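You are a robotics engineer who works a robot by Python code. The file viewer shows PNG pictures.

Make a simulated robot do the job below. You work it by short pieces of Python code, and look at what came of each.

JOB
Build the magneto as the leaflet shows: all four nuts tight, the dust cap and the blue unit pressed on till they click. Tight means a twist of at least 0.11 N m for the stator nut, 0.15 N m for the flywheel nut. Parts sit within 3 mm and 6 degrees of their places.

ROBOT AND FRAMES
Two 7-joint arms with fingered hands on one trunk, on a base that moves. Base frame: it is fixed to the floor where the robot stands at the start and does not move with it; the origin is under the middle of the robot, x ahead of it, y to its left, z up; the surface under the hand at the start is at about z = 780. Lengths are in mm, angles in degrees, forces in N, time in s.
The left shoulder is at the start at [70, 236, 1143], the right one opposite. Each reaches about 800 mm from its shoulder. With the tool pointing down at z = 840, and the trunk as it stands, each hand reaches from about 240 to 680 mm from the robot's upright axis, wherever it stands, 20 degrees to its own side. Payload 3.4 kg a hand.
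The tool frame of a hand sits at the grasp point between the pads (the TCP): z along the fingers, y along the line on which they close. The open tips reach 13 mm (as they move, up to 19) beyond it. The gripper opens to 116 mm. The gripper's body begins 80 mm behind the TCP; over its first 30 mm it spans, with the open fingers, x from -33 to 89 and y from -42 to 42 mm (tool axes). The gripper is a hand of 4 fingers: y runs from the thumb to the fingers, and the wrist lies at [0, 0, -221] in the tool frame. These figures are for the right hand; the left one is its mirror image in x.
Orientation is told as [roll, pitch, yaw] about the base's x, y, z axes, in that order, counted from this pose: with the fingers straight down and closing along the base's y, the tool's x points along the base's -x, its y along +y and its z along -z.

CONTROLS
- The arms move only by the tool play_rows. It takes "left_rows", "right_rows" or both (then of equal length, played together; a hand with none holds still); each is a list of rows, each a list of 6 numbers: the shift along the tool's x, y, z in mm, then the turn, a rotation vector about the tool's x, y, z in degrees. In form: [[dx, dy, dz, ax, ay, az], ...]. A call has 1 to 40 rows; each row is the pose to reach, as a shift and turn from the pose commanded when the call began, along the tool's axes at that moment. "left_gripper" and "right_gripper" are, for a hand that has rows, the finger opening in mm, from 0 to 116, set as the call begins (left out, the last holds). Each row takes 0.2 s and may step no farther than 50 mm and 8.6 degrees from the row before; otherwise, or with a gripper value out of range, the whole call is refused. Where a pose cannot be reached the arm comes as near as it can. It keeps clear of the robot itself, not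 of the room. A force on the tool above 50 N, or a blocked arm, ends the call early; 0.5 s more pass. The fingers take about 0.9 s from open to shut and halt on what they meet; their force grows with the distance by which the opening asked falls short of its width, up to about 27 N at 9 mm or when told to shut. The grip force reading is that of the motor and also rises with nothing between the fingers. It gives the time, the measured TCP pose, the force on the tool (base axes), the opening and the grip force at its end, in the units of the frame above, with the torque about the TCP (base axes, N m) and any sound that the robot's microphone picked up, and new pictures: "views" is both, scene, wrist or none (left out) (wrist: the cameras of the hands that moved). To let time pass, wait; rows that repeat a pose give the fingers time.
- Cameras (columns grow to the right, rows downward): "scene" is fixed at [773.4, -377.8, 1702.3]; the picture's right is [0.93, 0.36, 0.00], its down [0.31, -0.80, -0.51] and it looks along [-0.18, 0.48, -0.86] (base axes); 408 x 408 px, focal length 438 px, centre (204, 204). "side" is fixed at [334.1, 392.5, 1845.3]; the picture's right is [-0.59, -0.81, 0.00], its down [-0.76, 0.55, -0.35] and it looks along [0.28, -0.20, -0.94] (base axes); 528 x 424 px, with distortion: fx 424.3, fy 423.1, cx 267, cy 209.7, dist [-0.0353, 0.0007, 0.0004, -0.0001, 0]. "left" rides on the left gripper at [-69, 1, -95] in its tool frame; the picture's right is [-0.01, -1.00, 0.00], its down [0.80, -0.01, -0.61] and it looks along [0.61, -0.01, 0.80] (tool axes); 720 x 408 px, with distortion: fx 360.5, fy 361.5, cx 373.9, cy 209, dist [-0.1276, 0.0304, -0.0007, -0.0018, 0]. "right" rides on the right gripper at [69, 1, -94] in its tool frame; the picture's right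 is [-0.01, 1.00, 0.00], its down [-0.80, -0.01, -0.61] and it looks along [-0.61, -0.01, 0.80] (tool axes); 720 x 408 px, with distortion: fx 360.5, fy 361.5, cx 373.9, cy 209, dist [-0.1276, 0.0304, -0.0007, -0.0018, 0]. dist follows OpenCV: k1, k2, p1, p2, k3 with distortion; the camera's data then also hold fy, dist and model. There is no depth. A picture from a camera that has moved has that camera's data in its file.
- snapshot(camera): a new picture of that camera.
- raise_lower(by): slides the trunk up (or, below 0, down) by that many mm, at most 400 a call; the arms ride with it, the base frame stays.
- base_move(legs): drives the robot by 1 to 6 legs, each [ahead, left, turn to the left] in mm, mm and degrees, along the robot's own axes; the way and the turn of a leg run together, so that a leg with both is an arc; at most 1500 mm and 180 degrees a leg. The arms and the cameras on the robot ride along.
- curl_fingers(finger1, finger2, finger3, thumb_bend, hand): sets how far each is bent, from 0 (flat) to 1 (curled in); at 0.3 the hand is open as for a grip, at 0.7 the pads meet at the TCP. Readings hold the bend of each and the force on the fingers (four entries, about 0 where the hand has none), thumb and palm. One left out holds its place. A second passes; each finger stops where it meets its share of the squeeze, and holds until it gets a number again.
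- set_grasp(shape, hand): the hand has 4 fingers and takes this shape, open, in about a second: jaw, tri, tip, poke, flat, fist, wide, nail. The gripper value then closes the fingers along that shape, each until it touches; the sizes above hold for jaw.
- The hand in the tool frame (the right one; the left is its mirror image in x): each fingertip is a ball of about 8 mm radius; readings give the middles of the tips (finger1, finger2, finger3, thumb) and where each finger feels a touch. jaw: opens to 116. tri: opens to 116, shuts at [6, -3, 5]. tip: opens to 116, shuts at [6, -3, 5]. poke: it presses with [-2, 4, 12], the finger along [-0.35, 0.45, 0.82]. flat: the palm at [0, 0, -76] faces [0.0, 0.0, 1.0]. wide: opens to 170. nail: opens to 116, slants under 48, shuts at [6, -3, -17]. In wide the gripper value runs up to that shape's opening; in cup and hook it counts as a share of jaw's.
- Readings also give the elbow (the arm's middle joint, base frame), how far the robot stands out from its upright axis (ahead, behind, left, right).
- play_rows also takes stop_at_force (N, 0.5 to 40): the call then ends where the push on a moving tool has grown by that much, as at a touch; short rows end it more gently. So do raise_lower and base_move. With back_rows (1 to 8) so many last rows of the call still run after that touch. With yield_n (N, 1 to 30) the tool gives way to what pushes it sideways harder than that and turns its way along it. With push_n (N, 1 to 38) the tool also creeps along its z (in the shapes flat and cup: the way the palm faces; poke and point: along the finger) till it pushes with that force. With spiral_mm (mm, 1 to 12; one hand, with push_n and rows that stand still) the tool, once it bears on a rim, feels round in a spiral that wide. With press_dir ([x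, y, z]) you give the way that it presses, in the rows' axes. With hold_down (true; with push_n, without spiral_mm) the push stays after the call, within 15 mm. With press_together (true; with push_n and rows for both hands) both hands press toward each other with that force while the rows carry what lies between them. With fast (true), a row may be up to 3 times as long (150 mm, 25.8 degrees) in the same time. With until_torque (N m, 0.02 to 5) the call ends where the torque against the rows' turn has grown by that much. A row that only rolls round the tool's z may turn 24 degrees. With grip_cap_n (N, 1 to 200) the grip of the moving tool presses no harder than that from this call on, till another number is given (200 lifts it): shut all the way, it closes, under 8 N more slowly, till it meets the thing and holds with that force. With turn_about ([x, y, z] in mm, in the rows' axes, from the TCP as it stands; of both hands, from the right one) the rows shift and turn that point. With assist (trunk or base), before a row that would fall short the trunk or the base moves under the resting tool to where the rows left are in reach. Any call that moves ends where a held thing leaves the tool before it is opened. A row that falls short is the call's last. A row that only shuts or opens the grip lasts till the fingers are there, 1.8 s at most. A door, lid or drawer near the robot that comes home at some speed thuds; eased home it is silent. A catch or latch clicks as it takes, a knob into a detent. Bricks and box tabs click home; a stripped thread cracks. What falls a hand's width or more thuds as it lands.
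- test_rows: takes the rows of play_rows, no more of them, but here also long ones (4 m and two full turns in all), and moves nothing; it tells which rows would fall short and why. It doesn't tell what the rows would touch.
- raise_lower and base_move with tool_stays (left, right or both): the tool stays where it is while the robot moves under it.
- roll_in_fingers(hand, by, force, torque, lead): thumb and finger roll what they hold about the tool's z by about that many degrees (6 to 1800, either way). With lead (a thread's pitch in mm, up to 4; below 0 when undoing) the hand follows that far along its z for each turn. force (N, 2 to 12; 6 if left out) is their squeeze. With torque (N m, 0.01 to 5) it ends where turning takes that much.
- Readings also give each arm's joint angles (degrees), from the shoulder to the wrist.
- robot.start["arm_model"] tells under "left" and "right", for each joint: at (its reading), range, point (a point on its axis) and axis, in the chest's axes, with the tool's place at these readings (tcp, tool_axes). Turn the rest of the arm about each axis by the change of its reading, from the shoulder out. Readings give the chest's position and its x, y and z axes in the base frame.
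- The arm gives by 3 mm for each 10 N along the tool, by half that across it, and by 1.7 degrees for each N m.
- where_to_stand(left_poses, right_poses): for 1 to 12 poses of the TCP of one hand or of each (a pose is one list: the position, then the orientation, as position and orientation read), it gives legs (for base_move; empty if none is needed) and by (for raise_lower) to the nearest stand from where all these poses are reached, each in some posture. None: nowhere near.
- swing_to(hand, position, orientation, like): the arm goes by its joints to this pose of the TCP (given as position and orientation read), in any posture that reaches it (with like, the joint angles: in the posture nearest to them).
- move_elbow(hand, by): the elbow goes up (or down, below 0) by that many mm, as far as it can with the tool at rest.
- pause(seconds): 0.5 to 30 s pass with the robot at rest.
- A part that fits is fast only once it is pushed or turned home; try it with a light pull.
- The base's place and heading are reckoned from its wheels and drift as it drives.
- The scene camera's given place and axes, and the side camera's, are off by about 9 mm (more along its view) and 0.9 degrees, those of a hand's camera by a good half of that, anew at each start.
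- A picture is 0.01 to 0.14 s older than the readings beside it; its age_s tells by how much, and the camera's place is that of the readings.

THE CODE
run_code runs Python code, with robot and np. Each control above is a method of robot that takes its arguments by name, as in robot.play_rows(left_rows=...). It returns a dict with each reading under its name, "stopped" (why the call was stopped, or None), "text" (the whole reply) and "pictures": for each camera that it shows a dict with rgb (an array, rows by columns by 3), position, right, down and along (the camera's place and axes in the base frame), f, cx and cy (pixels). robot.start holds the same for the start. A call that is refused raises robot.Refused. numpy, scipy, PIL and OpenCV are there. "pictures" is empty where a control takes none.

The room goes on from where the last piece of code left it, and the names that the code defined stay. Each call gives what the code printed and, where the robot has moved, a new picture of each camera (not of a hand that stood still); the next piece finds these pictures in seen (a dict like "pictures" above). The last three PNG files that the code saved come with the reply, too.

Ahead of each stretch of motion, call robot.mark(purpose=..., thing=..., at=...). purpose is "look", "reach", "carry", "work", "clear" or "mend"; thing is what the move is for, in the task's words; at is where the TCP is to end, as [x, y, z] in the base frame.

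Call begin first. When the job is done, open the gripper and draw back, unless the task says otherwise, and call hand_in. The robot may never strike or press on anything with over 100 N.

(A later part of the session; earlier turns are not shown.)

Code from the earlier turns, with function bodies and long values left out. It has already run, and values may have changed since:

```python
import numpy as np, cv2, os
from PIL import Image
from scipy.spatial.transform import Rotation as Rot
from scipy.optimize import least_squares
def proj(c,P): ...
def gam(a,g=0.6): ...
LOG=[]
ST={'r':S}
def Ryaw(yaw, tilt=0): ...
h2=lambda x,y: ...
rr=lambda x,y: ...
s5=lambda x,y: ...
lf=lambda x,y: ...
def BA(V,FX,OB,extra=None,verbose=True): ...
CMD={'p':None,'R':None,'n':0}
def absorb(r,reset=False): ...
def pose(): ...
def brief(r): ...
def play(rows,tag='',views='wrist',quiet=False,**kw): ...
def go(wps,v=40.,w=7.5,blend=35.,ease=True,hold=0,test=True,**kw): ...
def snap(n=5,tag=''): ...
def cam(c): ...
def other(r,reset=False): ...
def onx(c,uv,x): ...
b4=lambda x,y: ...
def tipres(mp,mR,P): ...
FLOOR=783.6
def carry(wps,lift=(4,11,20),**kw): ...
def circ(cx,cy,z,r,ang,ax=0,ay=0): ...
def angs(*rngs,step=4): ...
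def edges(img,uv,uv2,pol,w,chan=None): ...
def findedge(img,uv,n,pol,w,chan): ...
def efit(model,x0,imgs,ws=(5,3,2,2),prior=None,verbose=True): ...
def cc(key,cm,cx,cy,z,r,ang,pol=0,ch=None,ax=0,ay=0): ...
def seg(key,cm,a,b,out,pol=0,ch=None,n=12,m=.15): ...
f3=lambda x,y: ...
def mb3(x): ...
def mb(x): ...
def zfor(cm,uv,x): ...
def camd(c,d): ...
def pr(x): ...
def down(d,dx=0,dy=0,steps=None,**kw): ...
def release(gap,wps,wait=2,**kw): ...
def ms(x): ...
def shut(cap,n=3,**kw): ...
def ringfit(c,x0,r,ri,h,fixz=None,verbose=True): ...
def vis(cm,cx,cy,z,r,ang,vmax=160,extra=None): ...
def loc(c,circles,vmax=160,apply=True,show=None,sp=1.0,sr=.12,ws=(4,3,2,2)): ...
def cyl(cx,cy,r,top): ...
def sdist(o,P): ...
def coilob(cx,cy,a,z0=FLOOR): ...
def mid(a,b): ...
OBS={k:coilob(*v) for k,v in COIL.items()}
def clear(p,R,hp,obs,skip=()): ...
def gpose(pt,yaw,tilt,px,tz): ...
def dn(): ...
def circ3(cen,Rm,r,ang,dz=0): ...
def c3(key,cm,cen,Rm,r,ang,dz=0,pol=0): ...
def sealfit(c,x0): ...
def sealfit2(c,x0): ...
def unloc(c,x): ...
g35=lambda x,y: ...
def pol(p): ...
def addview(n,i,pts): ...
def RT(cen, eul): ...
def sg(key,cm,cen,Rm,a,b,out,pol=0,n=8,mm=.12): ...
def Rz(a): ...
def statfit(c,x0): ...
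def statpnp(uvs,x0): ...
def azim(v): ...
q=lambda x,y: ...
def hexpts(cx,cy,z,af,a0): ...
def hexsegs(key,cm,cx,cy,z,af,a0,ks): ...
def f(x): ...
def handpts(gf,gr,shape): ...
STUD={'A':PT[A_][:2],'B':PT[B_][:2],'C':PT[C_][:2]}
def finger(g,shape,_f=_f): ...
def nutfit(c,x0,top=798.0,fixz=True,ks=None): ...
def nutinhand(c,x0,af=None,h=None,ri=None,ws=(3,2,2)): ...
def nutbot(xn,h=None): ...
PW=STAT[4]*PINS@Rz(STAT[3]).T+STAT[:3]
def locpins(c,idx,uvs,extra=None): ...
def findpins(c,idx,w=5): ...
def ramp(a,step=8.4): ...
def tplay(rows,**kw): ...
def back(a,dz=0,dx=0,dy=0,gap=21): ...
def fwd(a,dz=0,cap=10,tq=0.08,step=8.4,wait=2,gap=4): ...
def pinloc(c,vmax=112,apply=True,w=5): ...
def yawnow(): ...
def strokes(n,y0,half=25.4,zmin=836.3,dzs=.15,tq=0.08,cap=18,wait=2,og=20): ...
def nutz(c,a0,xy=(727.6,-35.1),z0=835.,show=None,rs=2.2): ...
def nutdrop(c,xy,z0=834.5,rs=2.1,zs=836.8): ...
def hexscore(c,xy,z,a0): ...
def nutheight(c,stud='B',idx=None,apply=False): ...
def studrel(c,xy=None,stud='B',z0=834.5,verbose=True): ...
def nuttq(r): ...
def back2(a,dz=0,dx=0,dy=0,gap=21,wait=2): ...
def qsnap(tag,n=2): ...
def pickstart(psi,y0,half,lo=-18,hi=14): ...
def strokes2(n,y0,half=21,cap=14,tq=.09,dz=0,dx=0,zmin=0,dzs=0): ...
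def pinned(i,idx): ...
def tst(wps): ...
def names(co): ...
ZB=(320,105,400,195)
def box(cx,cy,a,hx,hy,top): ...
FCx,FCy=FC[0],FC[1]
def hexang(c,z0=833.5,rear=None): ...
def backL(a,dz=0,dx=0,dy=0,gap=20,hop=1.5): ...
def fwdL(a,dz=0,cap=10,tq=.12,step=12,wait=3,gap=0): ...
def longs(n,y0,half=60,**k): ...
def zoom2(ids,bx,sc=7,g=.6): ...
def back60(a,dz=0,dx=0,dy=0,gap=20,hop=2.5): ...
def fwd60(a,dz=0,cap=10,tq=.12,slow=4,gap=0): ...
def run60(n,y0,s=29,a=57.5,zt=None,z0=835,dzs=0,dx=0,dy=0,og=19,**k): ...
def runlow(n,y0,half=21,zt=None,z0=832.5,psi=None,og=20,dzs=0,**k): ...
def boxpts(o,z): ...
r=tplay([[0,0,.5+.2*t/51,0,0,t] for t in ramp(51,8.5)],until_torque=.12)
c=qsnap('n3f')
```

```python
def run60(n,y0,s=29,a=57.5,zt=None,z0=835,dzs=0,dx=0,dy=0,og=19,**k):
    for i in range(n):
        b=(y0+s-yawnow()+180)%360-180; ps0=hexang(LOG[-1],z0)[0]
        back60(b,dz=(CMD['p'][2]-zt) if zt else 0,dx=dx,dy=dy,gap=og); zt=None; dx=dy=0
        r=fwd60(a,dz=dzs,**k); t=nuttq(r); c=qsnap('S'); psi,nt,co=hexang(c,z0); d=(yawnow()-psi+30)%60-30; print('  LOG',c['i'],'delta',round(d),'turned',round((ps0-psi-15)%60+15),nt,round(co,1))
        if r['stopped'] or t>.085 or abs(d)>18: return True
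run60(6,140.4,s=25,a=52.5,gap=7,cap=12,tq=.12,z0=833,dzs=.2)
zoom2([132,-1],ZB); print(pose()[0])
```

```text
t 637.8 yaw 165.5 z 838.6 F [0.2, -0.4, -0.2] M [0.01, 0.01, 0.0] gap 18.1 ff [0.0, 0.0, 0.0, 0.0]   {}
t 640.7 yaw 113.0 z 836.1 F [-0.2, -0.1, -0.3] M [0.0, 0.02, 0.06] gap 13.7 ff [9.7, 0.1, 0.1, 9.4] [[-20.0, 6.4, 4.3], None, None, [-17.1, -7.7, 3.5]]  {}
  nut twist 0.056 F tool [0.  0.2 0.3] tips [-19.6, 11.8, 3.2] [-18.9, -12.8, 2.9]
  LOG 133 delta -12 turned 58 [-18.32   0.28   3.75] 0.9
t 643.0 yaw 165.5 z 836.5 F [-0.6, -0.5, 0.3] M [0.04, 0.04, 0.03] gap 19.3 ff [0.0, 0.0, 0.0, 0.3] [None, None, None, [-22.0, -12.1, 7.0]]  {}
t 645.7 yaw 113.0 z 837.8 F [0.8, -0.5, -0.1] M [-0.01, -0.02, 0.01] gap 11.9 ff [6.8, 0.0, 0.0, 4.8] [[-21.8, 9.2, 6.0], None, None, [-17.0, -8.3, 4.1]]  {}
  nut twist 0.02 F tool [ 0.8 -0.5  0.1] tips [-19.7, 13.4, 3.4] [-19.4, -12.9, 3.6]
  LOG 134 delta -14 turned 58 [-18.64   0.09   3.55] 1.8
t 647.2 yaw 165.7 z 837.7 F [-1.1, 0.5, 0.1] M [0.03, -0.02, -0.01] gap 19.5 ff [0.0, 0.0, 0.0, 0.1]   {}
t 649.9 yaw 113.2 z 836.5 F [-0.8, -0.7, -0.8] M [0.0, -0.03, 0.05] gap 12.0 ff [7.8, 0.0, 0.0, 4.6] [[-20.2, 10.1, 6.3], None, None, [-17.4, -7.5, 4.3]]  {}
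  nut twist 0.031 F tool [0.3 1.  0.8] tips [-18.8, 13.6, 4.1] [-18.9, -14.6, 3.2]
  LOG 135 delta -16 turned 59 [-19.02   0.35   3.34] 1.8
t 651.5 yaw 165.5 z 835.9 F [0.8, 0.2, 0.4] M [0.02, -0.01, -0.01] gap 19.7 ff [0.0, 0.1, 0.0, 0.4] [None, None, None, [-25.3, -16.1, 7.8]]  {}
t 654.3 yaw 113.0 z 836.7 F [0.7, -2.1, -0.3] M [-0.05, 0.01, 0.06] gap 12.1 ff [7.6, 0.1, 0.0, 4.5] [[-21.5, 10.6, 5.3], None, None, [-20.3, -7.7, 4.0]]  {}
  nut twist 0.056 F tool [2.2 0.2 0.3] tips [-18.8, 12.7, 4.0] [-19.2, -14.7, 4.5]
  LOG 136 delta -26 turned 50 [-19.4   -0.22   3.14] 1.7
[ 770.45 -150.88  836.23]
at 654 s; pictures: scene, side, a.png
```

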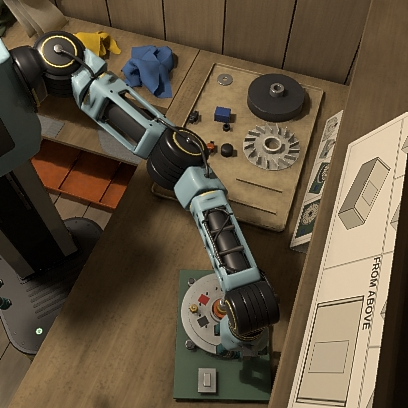

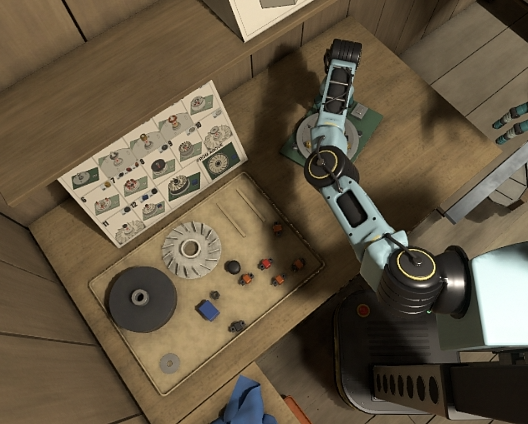

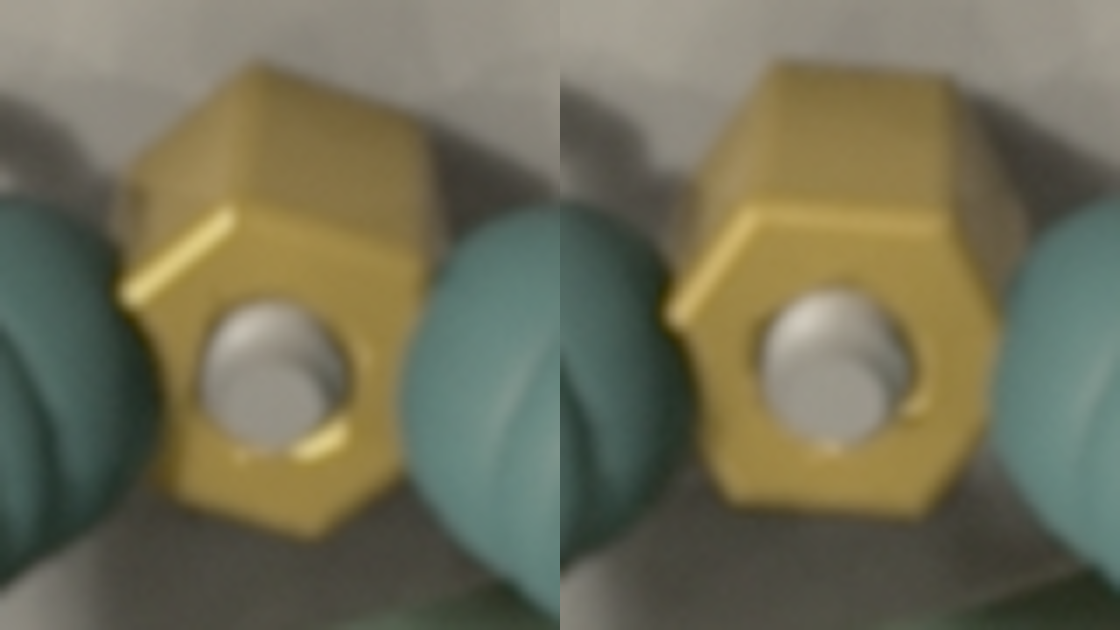

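```python
def finalstroke(y0,half=21,dz=0,dx=0,dy=0,cap=20,z0=832.7,tq=.16,step=6,maxa=99,lo=-16,hi=5):
    ps0=hexang(LOG[-1],z0)[0]; s,d=pickstart(ps0,y0,half,lo,hi); b=(s-yawnow()+180)%360-180
    back60(b,dz=dz,dx=dx,dy=dy,gap=20,hop=.5)
    r=tplay([[0,0,0,0,0,0]],left_gripper=0,grip_cap_n=cap); t0=nuttq(r)
    st=min(maxa,(yawnow()-(y0-half)+180)%360-180)
    r=tplay([[0,0,0,0,0,t] for t in ramp(st,step)]+[[0,0,0,0,0,st]],until_torque=max(.06,tq-max(t0,0))); t=nuttq(r)
    c=qsnap('F'); ps,nt,co=hexang(c,z0); print('  LOG',c['i'],'stroke',round(st),'d0',round(d),'delta',round((yawnow()-ps+30)%60-30),'turned',round((ps0-ps+8)%60-8),nt,round(co,1)); return t,r
t,r=finalstroke(140.4,dz=1.9,cap=17)
if t<.07 and not r['stopped']: t,r=finalstroke(140.4,cap=17,lo=-19)
zoom2([136,-1],ZB); print(pose()[0])
```

```text
t 655.9 yaw 144.1 z 835.0 F [0.4, -0.1, 0.3] M [0.02, 0.01, 0.01] gap 20.0 ff [0.0, 0.0, 0.0, 0.1]   {}
t 656.9 yaw 144.0 z 835.0 F [0.4, -0.3, 0.2] M [-0.03, 0.01, 0.01] gap 9.0 ff [0.6, 0.0, 0.0, 0.0] [[-18.1, 6.4, 5.5], None, None, None]  {}
  nut twist 0.006 F tool [ 0.   0.2 -0.2] tips [-19.6, 13.8, 4.9] [-19.3, -15.0, 3.9]
t 658.5 yaw 119.6 z 833.1 F [-1.4, -1.6, 0.1] M [0.02, 0.04, 0.1] gap 9.5 ff [16.3, 0.1, 0.0, 14.1] [[-18.9, 6.8, 4.8], None, None, [-18.4, -7.1, 3.0]]  {}
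  nut twist 0.062 F tool [ 0.7  2.  -0.1] tips [-18.6, 12.2, 3.5] [-18.7, -12.2, 2.8]
  LOG 137 stroke 25 d0 5 delta -2 turned 18 [-18.39   0.45   1.55] 1.6
t 660.0 yaw 161.6 z 834.7 F [0.1, 0.1, -0.5] M [0.03, 0.01, -0.02] gap 19.8 ff [0.0, 0.1, 0.1, 0.0]   {}
t 661.0 yaw 161.5 z 834.8 F [-0.5, -0.2, 1.0] M [0.01, 0.0, -0.04] gap 9.9 ff [0.0, 0.1, 0.0, 0.1]   {}
  nut twist -0.037 F tool [ 0.1 -0.2 -0.1] tips [-19.6, 14.5, 3.8] [-18.6, -16.0, 5.5]
t 663.2 yaw 119.8 z 833.9 F [-1.1, -2.9, 1.4] M [-0.06, 0.02, 0.08] gap 8.7 ff [14.5, 0.1, 0.0, 12.7] [[-17.9, 6.8, 3.7], None, None, [-18.7, -6.9, 3.1]]  {}
  nut twist 0.035 F tool [ 2.   2.4 -1.4] tips [-19.1, 11.2, 4.0] [-18.5, -12.0, 2.5]
  LOG 138 stroke 42 d0 -20 delta 4 turned 6 [-18.95   0.32   1.55] 1.0
[ 772.35 -149.92  834.33]
at 663 s; pictures: scene, left, side, a.png
```

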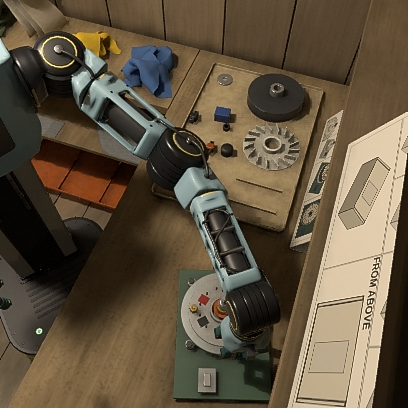

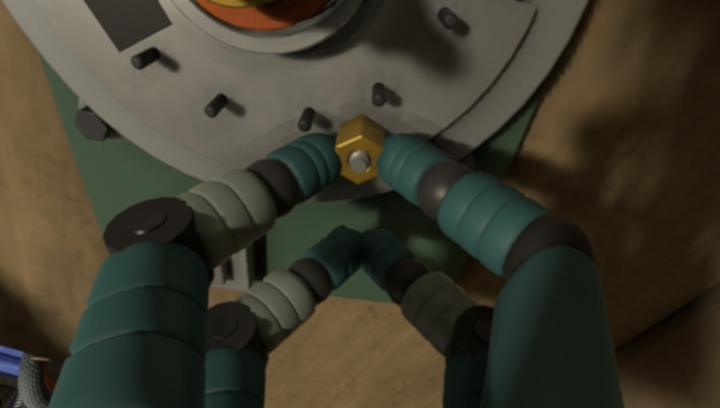

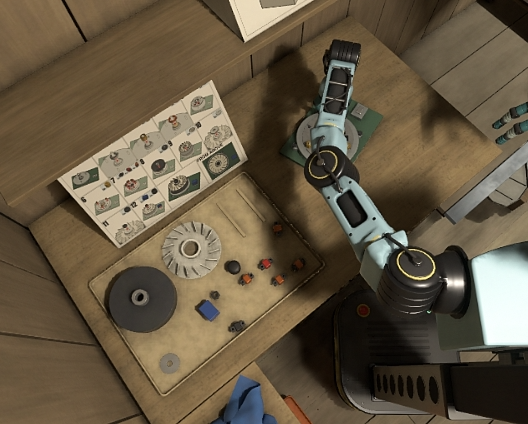

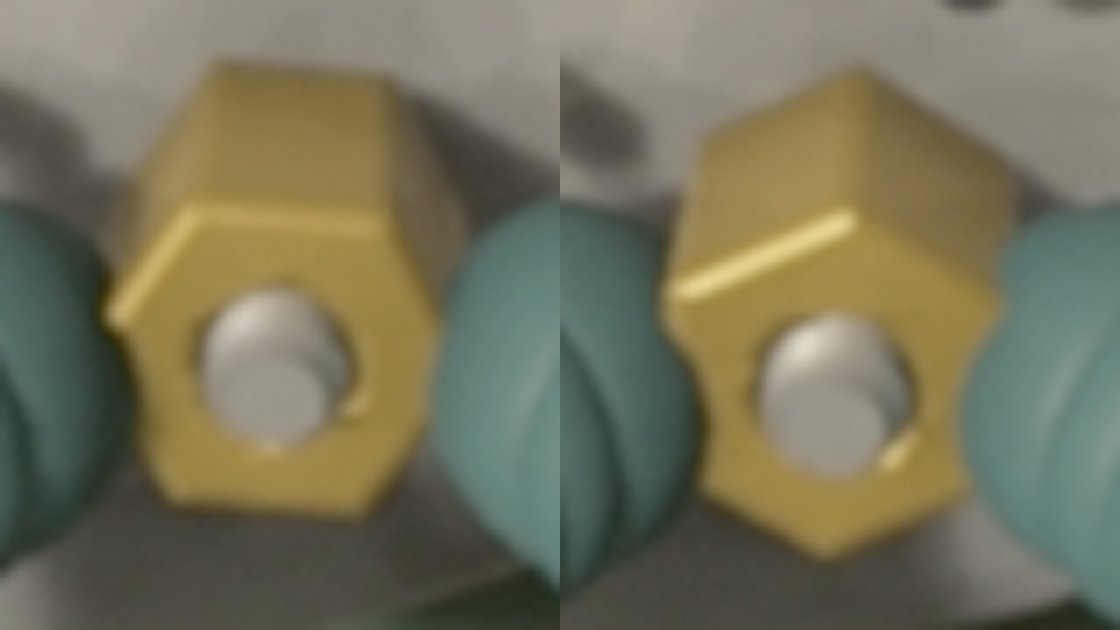

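```python
def closefull(cap,gap=0,need=.7,idx=(0,4),tries=2):
    r=tplay([[0,0,0,0,0,0]]*4,left_gripper=gap,grip_cap_n=cap)
    for i in range(tries):
        if min(r['left_finger forces'][k] for k in idx)>=need*cap: break
        r=robot.pause(seconds=.6); ST['r']=r; print('  pause',r['left_finger forces'])
    return r
def finalstroke(y0,half=21,dz=0,dx=0,dy=0,cap=20,z0=832.7,tq=.17,step=6,maxa=99,lo=-16,hi=5):
    ps0=hexang(LOG[-1],z0)[0]; s,d=pickstart(ps0,y0,half,lo,hi); b=(s-yawnow()+180)%360-180
    back60(b,dz=dz,dx=dx,dy=dy,gap=20,hop=.5)
    r=closefull(cap); t0=nuttq(r)
    st=min(maxa,(yawnow()-(y0-half)+180)%360-180)
    r=tplay([[0,0,0,0,0,t] for t in ramp(st,step)]+[[0,0,0,0,0,st]],until_torque=max(.06,tq-max(t0,0))); t=nuttq(r)
    c=qsnap('F'); ps,nt,co=hexang(c,z0); print('  LOG',c['i'],'stroke',round(st),'d0',round(d),'delta',round((yawnow()-ps+30)%60-30),'turned',round((ps0-ps+8)%60-8),nt,round(co,1)); return t,r
t,r=finalstroke(140.4,cap=20,dy=.4,step=5)
zoom2([138,-1],ZB); print(pose()[0],yawnow())
```

```text
t 664.8 yaw 161.4 z 835.9 F [-0.3, -0.4, 0.3] M [0.0, -0.01, 0.01] gap 20.0 ff [0.1, 0.0, 0.1, 0.3]   {}
t 666.6 yaw 161.4 z 835.4 F [0.8, 0.3, -0.6] M [0.02, 0.0, 0.03] gap 7.2 ff [16.6, 0.0, 0.0, 18.1] [[-20.1, 6.4, 3.7], None, None, [-18.2, -9.1, 4.5]]  {}
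  nut twist 0.035 F tool [ 0.2 -0.3 -0.1] tips [-19.2, 12.4, 4.2] [-18.5, -12.8, 3.7]
t 669.9 yaw 119.2 z 834.8 F [5.4, -9.2, -1.0] M [-0.05, -0.02, 0.11] gap 7.3 ff [20.4, 0.1, 0.0, 16.6] [[-22.5, 7.1, 3.3], None, None, [-18.9, -6.7, 2.8]]  {}
  nut twist 0.111 F tool [10.7 -0.2  1.1] tips [-19.0, 9.8, 4.0] [-17.8, -12.6, 2.6]
  LOG 139 stroke 42 d0 -14 delta 19 turned 15 [-22.07  -0.61   1.53] 8.4
[ 772.   -150.11  834.33] 119.39948233237156
at 670 s; pictures: scene, left, side, a.png
```

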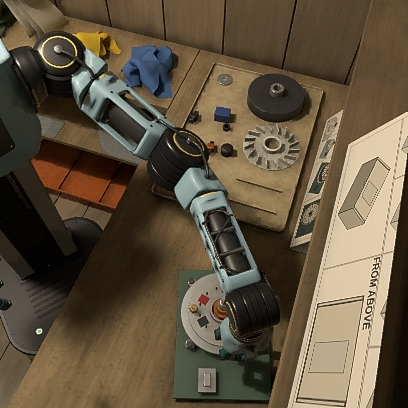

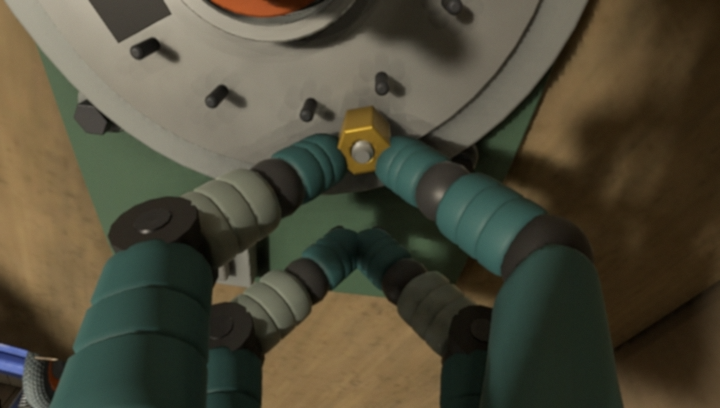

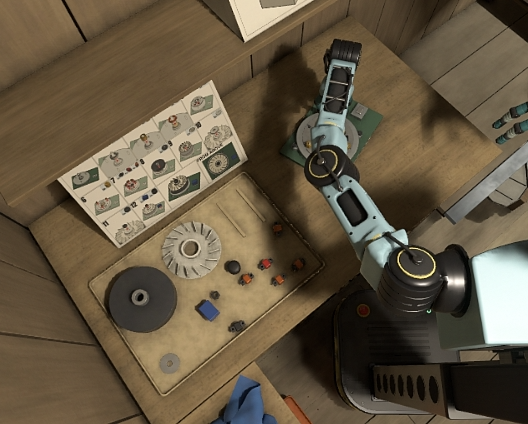

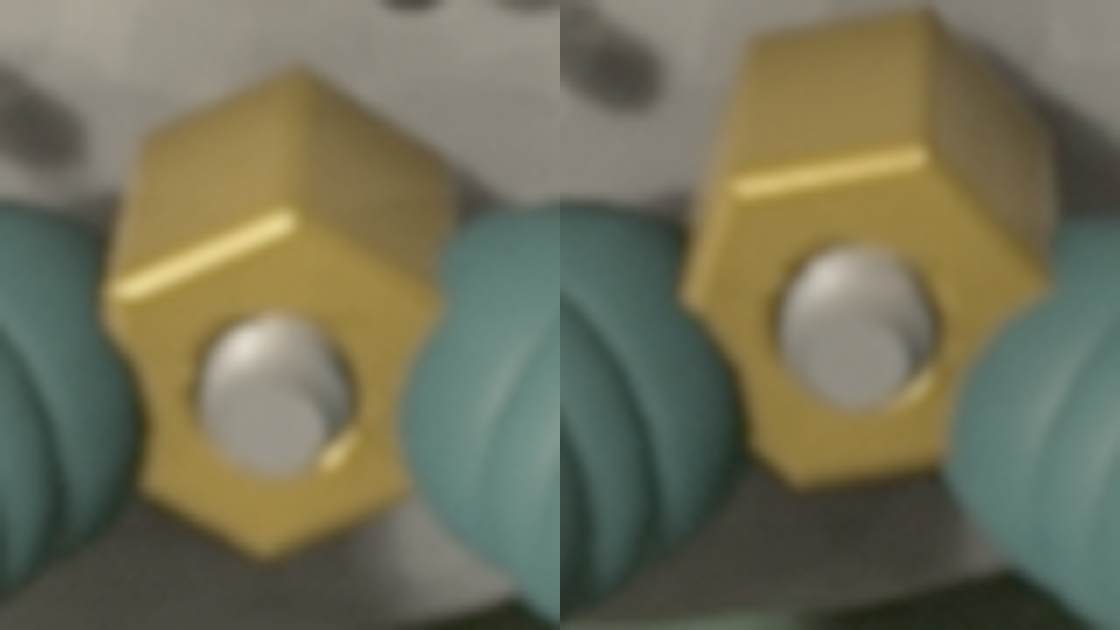

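```python
back60(38.5,dx=-1.1,gap=20,hop=.5); r=closefull(21); t0=nuttq(r); c=qsnap('n3x'); print(hexang(c,832.7),yawnow())
r=tplay([[0,0,0,0,0,t] for t in (3,6,9,12,14,14,14)],until_torque=max(.08,.21-max(t0,0))); nuttq(r)
c=qsnap('n3y'); print(hexang(c,832.7),yawnow()); zoom2([-2,-1],ZB)
```

```text
t 672.2 yaw 158.0 z 833.4 F [0.0, -0.6, -0.5] M [0.04, 0.02, 0.03] gap 20.1 ff [0.0, 0.1, 0.0, 0.0]   {}
t 673.9 yaw 158.0 z 832.9 F [0.2, -0.6, -0.7] M [-0.07, -0.03, 0.0] gap 7.0 ff [10.1, 0.1, 0.0, 10.1] [[-18.7, 6.7, 4.6], None, None, [-17.6, -8.1, 3.8]]  {}
  pause [9.8, 0.1, 0.0, 0.0, 9.9, 0.1]
  pause [9.9, 0.1, 0.0, 0.0, 9.9, 0.0]
  nut twist -0.016 F tool [0.3 0.8 0.1] tips [-19.2, 12.2, 5.6] [-18.6, -12.9, 4.4]
(np.float64(41.97541625252458), array([-17.42,  -0.18,   1.55]), np.float64(2.4079992040362654)) 157.8999568861556
t 677.9 yaw 144.3 z 833.6 F [2.1, -1.3, -1.5] M [-0.1, -0.06, 0.15] gap 7.1 ff [21.0, 0.1, 0.0, 19.9] [[-19.6, 6.0, 4.9], None, None, [-18.3, -7.7, 4.4]]  {}
  nut twist 0.145 F tool [0.6 0.2 0.4] tips [-19.2, 12.2, 5.6] [-18.6, -11.9, 3.9]
(np.float64(37.92399955411436), array([-17.81,  -0.02,   1.55]), np.float64(8.043261339147477)) 143.89976813789212
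at 678 s; pictures: scene, left, side, a.png
```

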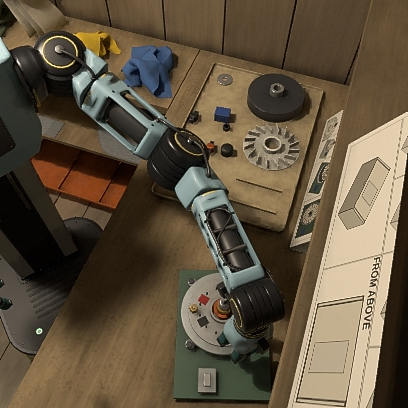

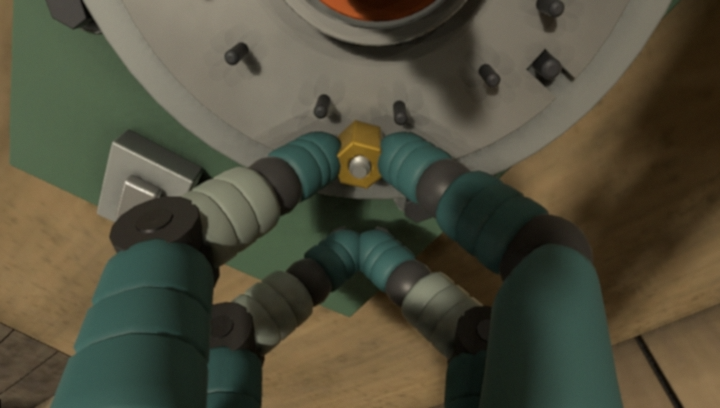

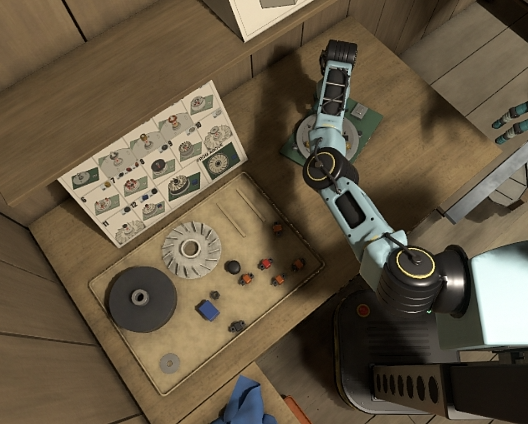

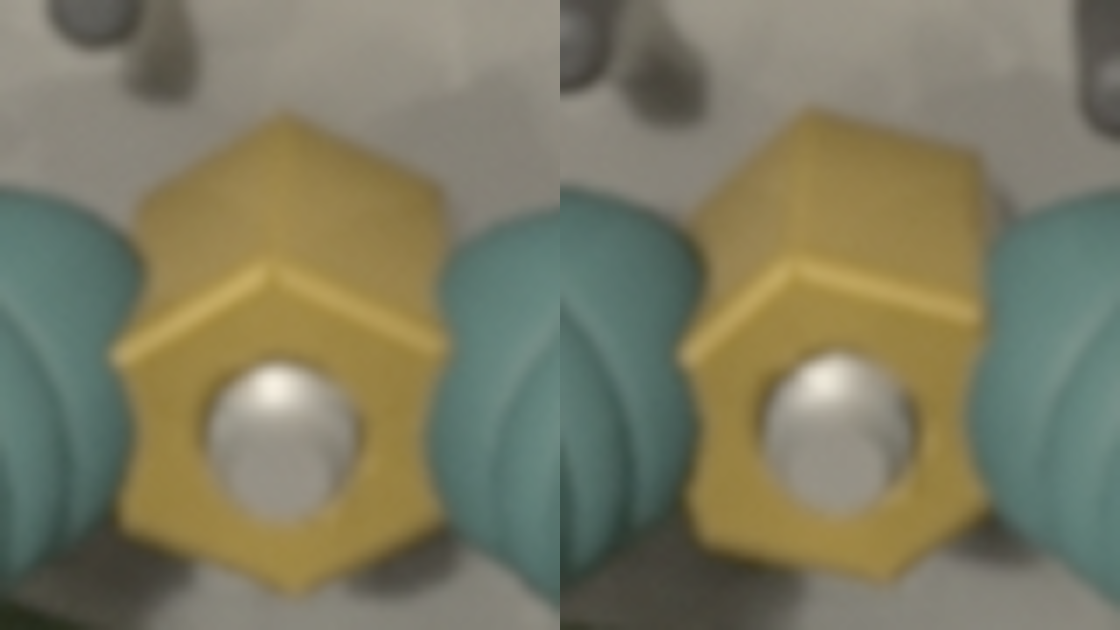

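```python
r=tplay([[0,0,0,0,0,t] for t in (2.5,5,6.5,6.5,6.5)],until_torque=.09); nuttq(r)
c=qsnap('n3z'); print(hexang(c,832.7),yawnow()); zoom2([-2,-1],ZB)
```

```text
t 679.5 yaw 137.8 z 833.4 F [-1.8, -1.0, -3.0] M [-0.1, -0.04, 0.23] gap 7.1 ff [22.5, 0.0, 0.0, 21.3] [[-20.4, 7.2, 4.6], None, None, [-18.7, -7.8, 4.1]]  {}
  nut twist 0.204 F tool [0.2 1.4 2.3] tips [-19.2, 12.2, 5.6] [-18.6, -11.9, 3.9]
(np.float64(41.62966401705981), array([-17.85,  -0.52,   1.55]), np.float64(9.986954840444113)) 137.39968040359662
at 679 s; pictures: scene, left, side, a.png
```

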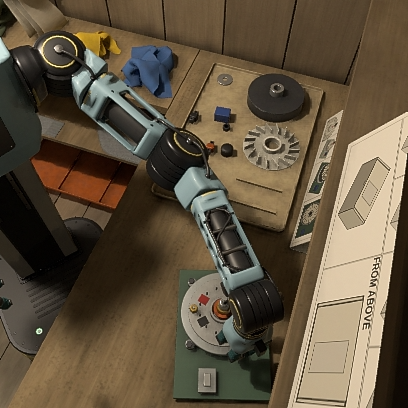

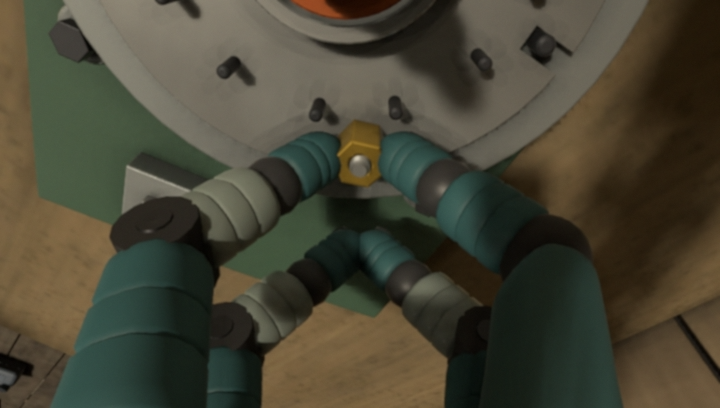

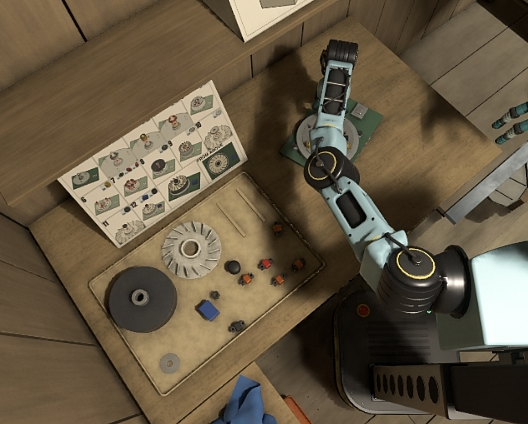

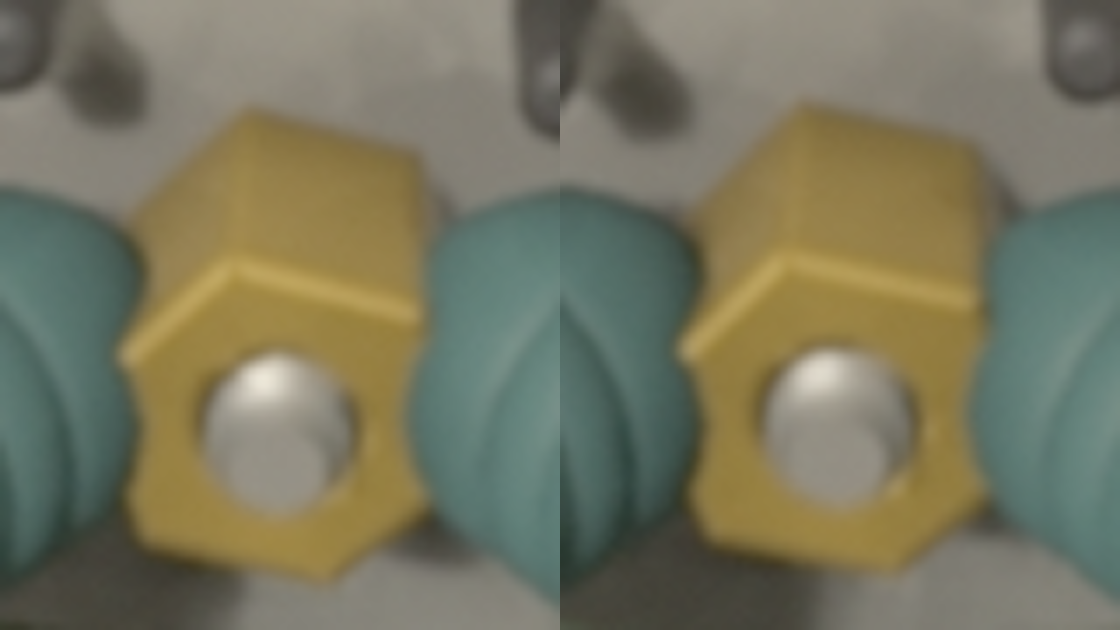

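```python
print(OBS['plate'])
OBS['nutC']=[('c',*STUD['C'],8,833),('c',*STUD['C'],3,836.3)]
FCv=np.array([FCx,FCy])
CC=[(PW[2*k]+PW[2*k+1])[:2]/2 for k in range(6)]
CA=[azim(np.r_[PW[2*k+1][:2]-PW[2*k][:2],0]) for k in range(6)]
print([(np.round(CC[k],1).tolist(),round(CA[k],1),round(np.linalg.norm(CC[k]-FCv),1),round(azim(np.r_[CC[k]-FCv,0]),1)) for k in range(6)])
def hpts(gf,gr):
    o=[handpts(gf,gr,'tip')]
    for x_,gs in ((-19,gf),(19,gr)):
        for g_ in gs:
            o.append([[x_+e,s*(g_/2+8+1.5),13,1.3] for e in (-2.5,2.5) for s in (1,-1)])
    return np.concatenate(o)
def coilpose(cxy,leanaz,alpha,pair,zball,beta=0):
    """wrist leans toward azimuth leanaz by alpha; the gripping pair is the lower one"""
    yaw=leanaz if pair<0 else leanaz+180
    R=Ryaw(yaw,alpha if pair<0 else -alpha)
    if beta: R=Rot.from_rotvec(np.radians(beta)*np.array([np.cos(np.radians(leanaz)),np.sin(np.radians(leanaz)),0])).as_matrix()@R
    return np.r_[cxy,zball]-R@[pair*18.9,0,4.3],R
p_,R_=coilpose(CC[0],90,30,-1,838); print(R_[:,2],R_[:,0]); p_,R_=coilpose(CC[0],90,30,1,838); print(R_[:,2],R_[:,0])
fx={k:OBS[k] for k in ('shaft','nutA','nutB','nutC')}
for k in (1,5): fx['n%d'%k]=coilob(*CC[k],CA[k],818.5)
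for zb in (836.5,839.5):
  for al in (20,25,30,35,40,45,50,60):
    o=[]
    for sgn in (0,180):
        p_,R_=coilpose(CC[0],CA[0]+sgn,al,-1,zb)
        o.append([clear(p_,R_,hpts([g1_],[g2_]),fx) for g1_,g2_ in ((14,4),(14,14),(23,23))])
    print(zb,al,o)
```

```text
[('c', np.float64(717.3), np.float64(-93.85), 86.5, 812.5), ('c', np.float64(717.3), np.float64(-93.85), 70.3, 818.5), ('c', np.float64(717.3), np.float64(-93.85), 26.7, 830.4), ('c', np.float64(717.3), np.float64(-93.85), 20, 833.6), ('c', np.float64(717.3), np.float64(-93.85), 13.3, 848), ('c', np.float64(717.3), np.float64(-93.85), 10.2, 870), ('c', np.float64(717.3), np.float64(-93.85), 5.5, 895.5)]
[([688.1, -129.2], np.float64(320.4), np.float64(45.8), np.float64(230.4)), ([733.3, -136.8], np.float64(20.4), np.float64(45.8), np.float64(290.4)), ([762.5, -101.5], np.float64(80.4), np.float64(45.8), np.float64(350.4)), ([746.5, -58.5], np.float64(140.4), np.float64(45.8), np.float64(50.4)), ([701.3, -50.9], np.float64(200.4), np.float64(45.8), np.float64(110.4)), ([672.1, -86.2], np.float64(260.4), np.float64(45.8), np.float64(170.4))]
[-0.   -0.5  -0.87] [-0.   -0.87  0.5 ]
[-0.   -0.5  -0.87] [ 0.    0.87 -0.5 ]
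836.5 20 [[(-5.7, 'shaft'), (-5.7, 'shaft'), (-6.4, 'shaft')], [(-5.7, 'shaft'), (-5.7, 'shaft'), (-6.4, 'shaft')]]
836.5 25 [[(-3.4, 'shaft'), (-3.4, 'shaft'), (-4.4, 'shaft')], [(-3.4, 'shaft'), (-3.4, 'shaft'), (-4.4, 'shaft')]]
836.5 30 [[(-4.4, 'shaft'), (-5.6, 'shaft'), (-6.2, 'shaft')], [(-4.4, 'shaft'), (-5.7, 'shaft'), (-6.2, 'shaft')]]
836.5 35 [[(-6.2, 'shaft'), (-8.9, 'shaft'), (-10.9, 'shaft')], [(-6.2, 'shaft'), (-8.9, 'shaft'), (-10.9, 'shaft')]]
836.5 40 [[(-8.8, 'shaft'), (-12.0, 'shaft'), (-14.5, 'shaft')], [(-8.8, 'shaft'), (-12.0, 'shaft'), (-14.5, 'shaft')]]
836.5 45 [[(-9.3, 'shaft'), (-12.0, 'shaft'), (-13.7, 'shaft')], [(-9.3, 'shaft'), (-12.0, 'shaft'), (-13.7, 'shaft')]]
836.5 50 [[(-7.4, 'shaft'), (-8.9, 'shaft'), (-9.3, 'shaft')], [(-7.4, 'shaft'), (-8.9, 'shaft'), (-9.3, 'shaft')]]
836.5 60 [[(-0.8, 'shaft'), (-1.3, 'shaft'), (-3.3, 'shaft')], [(-0.8, 'shaft'), (-1.3, 'shaft'), (-3.3, 'shaft')]]
839.5 20 [[(-4.4, 'shaft'), (-4.4, 'shaft'), (-6.4, 'shaft')], [(-4.4, 'shaft'), (-4.4, 'shaft'), (-6.4, 'shaft')]]
839.5 25 [[(-2.9, 'shaft'), (-2.9, 'shaft'), (-4.4, 'shaft')], [(-2.9, 'shaft'), (-2.9, 'shaft'), (-4.4, 'shaft')]]
839.5 30 [[(-2.6, 'shaft'), (-4.7, 'shaft'), (-6.2, 'shaft')], [(-2.6, 'shaft'), (-4.7, 'shaft'), (-6.2, 'shaft')]]
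839.5 35 [[(-6.2, 'shaft'), (-8.9, 'shaft'), (-10.6, 'shaft')], [(-6.2, 'shaft'), (-8.9, 'shaft'), (-10.6, 'shaft')]]
839.5 40 [[(-8.8, 'shaft'), (-11.9, 'shaft'), (-11.5, 'shaft')], [(-8.8, 'shaft'), (-11.9, 'shaft'), (-11.5, 'shaft')]]
839.5 45 [[(-9.3, 'shaft'), (-11.9, 'shaft'), (-11.5, 'shaft')], [(-9.3, 'shaft'), (-11.9, 'shaft'), (-11.5, 'shaft')]]
839.5 50 [[(-7.4, 'shaft'), (-8.9, 'shaft'), (-9.2, 'shaft')], [(-7.4, 'shaft'), (-8.9, 'shaft'), (-9.2, 'shaft')]]
839.5 60 [[(-0.2, 'shaft'), (-1.3, 'shaft'), (-3.3, 'shaft')], [(-0.2, 'shaft'), (-1.3, 'shaft'), (-3.3, 'shaft')]]
at 679 s; pictures: none, as the robot has not moved
```

```python
def coilpose2(k,sgn,alpha,beta,t0,h,pair=-1,lift=0):
    laz=CA[k]+sgn; lt=np.array([np.cos(np.radians(laz)),np.sin(np.radians(laz))])
    b=beta if sgn==180 else -beta
    p,R=coilpose(CC[k]+t0*lt,laz,alpha,pair,818.5+lift+h,b)
    return p,R
p_,R_=coilpose2(0,0,20,10,0,15); print('outward check',(-R_[:2,2])@(CC[0]-FCv)/45.8); p_,R_=coilpose2(0,180,20,10,0,15); print((-R_[:2,2])@(CC[0]-FCv)/45.8)
bx_=(230,0,380,135); a1=cv2.resize(gam(np.clip(LOG[67]['rgb'],0,255),.55)[0:135,210:380],None,fx=4,fy=4,interpolation=cv2.INTER_CUBIC); a2=cv2.resize(gam(np.clip(LOG[67]['rgb'],0,255),.55)[50:185,495:665],None,fx=4,fy=4,interpolation=cv2.INTER_CUBIC)
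a3=cv2.resize(gam(np.clip(LOG[65]['rgb'],0,255),.55)[20:155,70:240],None,fx=4,fy=4,interpolation=cv2.INTER_CUBIC); a4=cv2.resize(gam(np.clip(LOG[65]['rgb'],0,255),.55)[0:135,550:720],None,fx=4,fy=4,interpolation=cv2.INTER_CUBIC)
Image.fromarray(np.vstack([np.hstack([a1,a2]),np.hstack([a3,a4])])).save('a.png')
```

```text
outward check -0.1632838602727922
-0.16318189432822244
at 679 s; pictures: a.png
```

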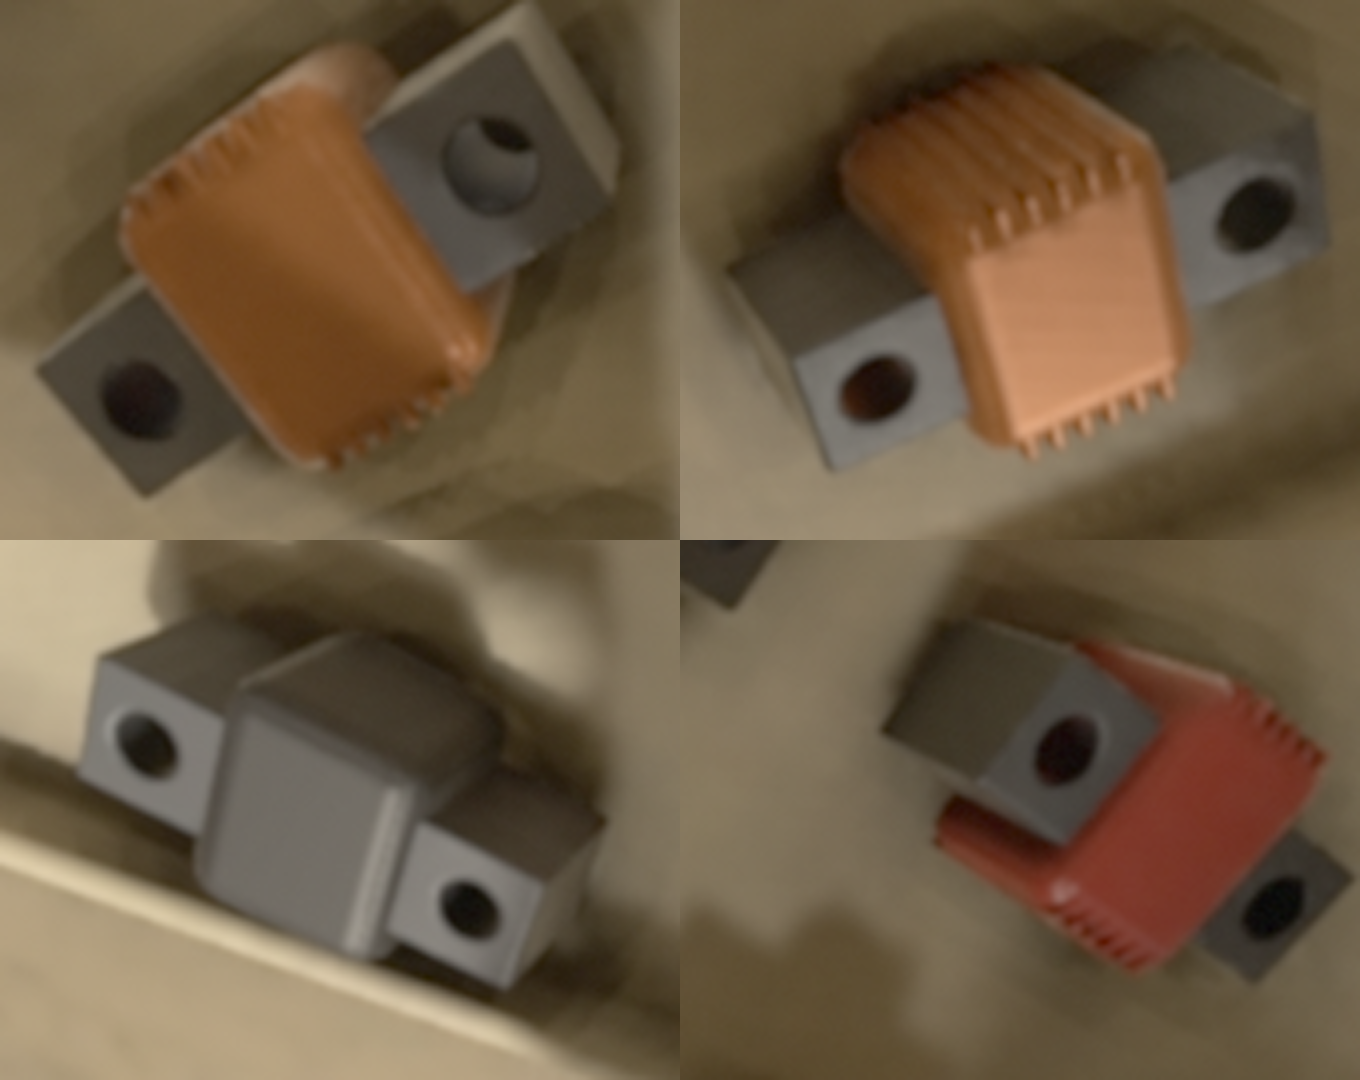

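```python
def z4(p,x0,y0,ox=0,oy=0): return ((p[0]-ox+.5)/4-.5+x0,(p[1]-oy+.5)/4-.5+y0)
# coil c2 in LOG 67: ear top corners, ear bottom corners, holes, winding top face
c_=LOG[67]; cm_=cam(c_)
obs_={'earL':[(797,357),(833,470)],'earR':[(1312,115),(1328,243)],'botL':(728,268),'botR':(1190,40),'hole':[(877,388),(1254,214)],'top':[(972,265),(1012,435),(1172,365),(1140,187)]}
uv_=np.array([z4(p,495,50,680,0) for p in obs_['earL']+obs_['earR']+[obs_['botL'],obs_['botR']]+obs_['hole']+obs_['top']])
def cmodel(x):
    cx,cy,a,L,w,ze,hs,lw,ww,zt,z0=x; t=np.array([np.cos(np.radians(a)),np.sin(np.radians(a)),0]); n=np.array([-t[1],t[0],0]); o=np.array([cx,cy,0]); Z=np.array([0,0,1.])
    return np.array([o+L*t-w*n+ze*Z,o+L*t+w*n+ze*Z,o-L*t-w*n+ze*Z,o-L*t+w*n+ze*Z,o+L*t-w*n+z0*Z,o-L*t-w*n+z0*Z,o+hs*t+ze*Z,o-hs*t+ze*Z,o+lw*t-ww*n+zt*Z,o+lw*t+ww*n+zt*Z,o-lw*t+ww*n+zt*Z,o-lw*t-ww*n+zt*Z])
r_=least_squares(lambda x:np.r_[(proj(cm_,cmodel(x))-uv_).ravel(),(x[10]-FLOOR)*2,(x[6]-13.6)*3],[483.3,249,93,20,5.5,801,13.6,6.5,8,804,FLOOR]); print(r_.x.round(2),np.abs(r_.fun).max())
def coilpose2(k,sgn,alpha,beta,t0,h,pair=-1,lift=0):
    laz=CA[k]+sgn; lt=np.array([np.cos(np.radians(laz)),np.sin(np.radians(laz))])
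    return coilpose(CC[k]+t0*lt,laz,alpha,pair,818.5+lift+h,-beta if sgn==180 else beta)
fx={k:OBS[k] for k in ('shaft','nutA','nutB','nutC')}; fx['stator']=[('c',FCx,FCy,70.3,818.5)]
for k in (1,5): fx['n%d'%k]=coilob(*CC[k],CA[k],818.5)
for be in (5,8,10,12,15):
  for al in (15,18,21,24,27):
    o=[]
    for sgn in (0,180):
      for lift in (0,3.5):
        p_,R_=coilpose2(0,sgn,al,be,1,17.5-15*np.sin(np.radians(be)),lift=lift)
        o.append([clear(p_,R_,hpts([g1_],[g2_]),fx) for g1_,g2_ in ((15,6),(23,23))])
    print(be,al,o)
```

```text
[481.33 249.63  92.33  18.35   5.19 798.95  13.62   5.8    7.27 801.   783.61] 1.3631439719447656
5 15 [[(-4.4, 'shaft'), (-5.6, 'shaft')], [(-3.3, 'shaft'), (-4.9, 'shaft')], [(-4.4, 'shaft'), (-5.5, 'shaft')], [(-3.3, 'shaft'), (-4.9, 'shaft')]]
5 18 [[(-3.5, 'shaft'), (-4.6, 'shaft')], [(-2.6, 'shaft'), (-4.2, 'shaft')], [(-3.5, 'shaft'), (-4.6, 'shaft')], [(-2.6, 'shaft'), (-4.2, 'shaft')]]
5 21 [[(-2.5, 'shaft'), (-3.9, 'shaft')], [(-1.7, 'shaft'), (-3.4, 'shaft')], [(-2.5, 'shaft'), (-3.9, 'shaft')], [(-1.7, 'shaft'), (-3.3, 'shaft')]]
5 24 [[(-1.5, 'shaft'), (-3.9, 'shaft')], [(-0.8, 'shaft'), (-2.4, 'shaft')], [(-1.5, 'shaft'), (-3.9, 'shaft')], [(-0.8, 'shaft'), (-2.4, 'shaft')]]
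5 27 [[(-1.5, 'shaft'), (-3.9, 'shaft')], [(0.2, 'shaft'), (-2.4, 'shaft')], [(-1.5, 'shaft'), (-3.9, 'shaft')], [(0.2, 'shaft'), (-2.4, 'shaft')]]
8 15 [[(-2.6, 'shaft'), (-4.1, 'shaft')], [(-1.8, 'shaft'), (-3.2, 'shaft')], [(-2.5, 'shaft'), (-4.1, 'shaft')], [(-1.8, 'shaft'), (-3.2, 'shaft')]]
8 18 [[(-1.8, 'shaft'), (-3.9, 'shaft')], [(-1.1, 'shaft'), (-2.6, 'shaft')], [(-1.8, 'shaft'), (-3.9, 'shaft')], [(-1.1, 'shaft'), (-2.6, 'shaft')]]
8 21 [[(-1.4, 'shaft'), (-3.8, 'shaft')], [(-0.4, 'shaft'), (-1.9, 'shaft')], [(-1.4, 'shaft'), (-3.8, 'shaft')], [(-0.3, 'shaft'), (-1.9, 'shaft')]]
8 24 [[(-1.4, 'shaft'), (-3.8, 'shaft')], [(-0.2, 'shaft'), (-1.1, 'shaft')], [(-1.4, 'shaft'), (-3.8, 'shaft')], [(-0.2, 'shaft'), (-1.1, 'shaft')]]
8 27 [[(-1.4, 'shaft'), (-3.7, 'shaft')], [(-0.1, 'shaft'), (-0.4, 'shaft')], [(-1.4, 'shaft'), (-3.7, 'shaft')], [(-0.1, 'shaft'), (-0.4, 'shaft')]]
10 15 [[(-1.3, 'shaft'), (-3.6, 'shaft')], [(-0.6, 'shaft'), (-2.0, 'shaft')], [(-1.3, 'shaft'), (-3.6, 'shaft')], [(-0.6, 'shaft'), (-2.0, 'shaft')]]
10 18 [[(-1.3, 'shaft'), (-3.6, 'shaft')], [(-0.3, 'shaft'), (-1.5, 'shaft')], [(-1.3, 'shaft'), (-3.6, 'shaft')], [(-0.3, 'shaft'), (-1.5, 'shaft')]]
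10 21 [[(-1.3, 'shaft'), (-3.6, 'shaft')], [(-0.3, 'shaft'), (-0.9, 'shaft')], [(-1.3, 'shaft'), (-3.6, 'shaft')], [(-0.3, 'shaft'), (-0.9, 'shaft')]]
10 24 [[(-1.3, 'shaft'), (-3.5, 'shaft')], [(-0.3, 'shaft'), (-0.1, 'shaft')], [(-1.3, 'shaft'), (-3.5, 'shaft')], [(-0.3, 'shaft'), (-0.1, 'shaft')]]
10 27 [[(-1.3, 'shaft'), (-3.5, 'shaft')], [(-0.2, 'shaft'), (0.0, 'shaft')], [(-1.3, 'shaft'), (-3.5, 'shaft')], [(-0.2, 'shaft'), (0.0, 'shaft')]]
12 15 [[(-1.3, 'shaft'), (-3.3, 'shaft')], [(-0.4, 'shaft'), (-0.8, 'shaft')], [(-1.3, 'shaft'), (-3.3, 'shaft')], [(-0.4, 'shaft'), (-0.8, 'shaft')]]
12 18 [[(-1.3, 'shaft'), (-3.3, 'shaft')], [(-0.4, 'shaft'), (-0.3, 'shaft')], [(-1.3, 'shaft'), (-3.3, 'shaft')], [(-0.4, 'shaft'), (-0.3, 'shaft')]]
12 21 [[(-1.3, 'shaft'), (-3.3, 'shaft')], [(-0.4, 'shaft'), (0.2, 'shaft')], [(-1.3, 'shaft'), (-3.3, 'shaft')], [(-0.4, 'shaft'), (0.2, 'shaft')]]
12 24 [[(-1.3, 'shaft'), (-3.3, 'shaft')], [(-0.4, 'shaft'), (0.2, 'shaft')], [(-1.3, 'shaft'), (-3.3, 'shaft')], [(-0.4, 'shaft'), (0.2, 'shaft')]]
12 27 [[(-1.3, 'shaft'), (-3.2, 'shaft')], [(-0.3, 'shaft'), (0.3, 'shaft')], [(-1.3, 'shaft'), (-3.2, 'shaft')], [(-0.3, 'shaft'), (0.3, 'shaft')]]
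15 15 [[(-2.6, 'nutA'), (-2.9, 'shaft')], [(-0.8, 'nutA'), (0.6, 'shaft')], [(-1.1, 'shaft'), (-2.9, 'shaft')], [(-0.4, 'shaft'), (0.6, 'shaft')]]
15 18 [[(-1.1, 'shaft'), (-2.9, 'shaft')], [(-0.4, 'shaft'), (0.6, 'shaft')], [(-1.1, 'shaft'), (-2.9, 'shaft')], [(-0.4, 'shaft'), (0.6, 'shaft')]]
15 21 [[(-1.1, 'shaft'), (-2.9, 'shaft')], [(-0.4, 'shaft'), (0.6, 'shaft')], [(-1.1, 'shaft'), (-2.9, 'shaft')], [(-0.4, 'shaft'), (0.6, 'shaft')]]
15 24 [[(-1.1, 'shaft'), (-2.8, 'shaft')], [(-0.3, 'shaft'), (0.7, 'shaft')], [(-1.1, 'shaft'), (-2.8, 'shaft')], [(-0.3, 'shaft'), (0.7, 'shaft')]]
15 27 [[(-1.1, 'shaft'), (-2.8, 'shaft')], [(-0.2, 'shaft'), (0.7, 'shaft')], [(-1.1, 'shaft'), (-2.8, 'shaft')], [(-0.2, 'shaft'), (0.7, 'shaft')]]
at 679 s; pictures: none, as the robot has not moved
```

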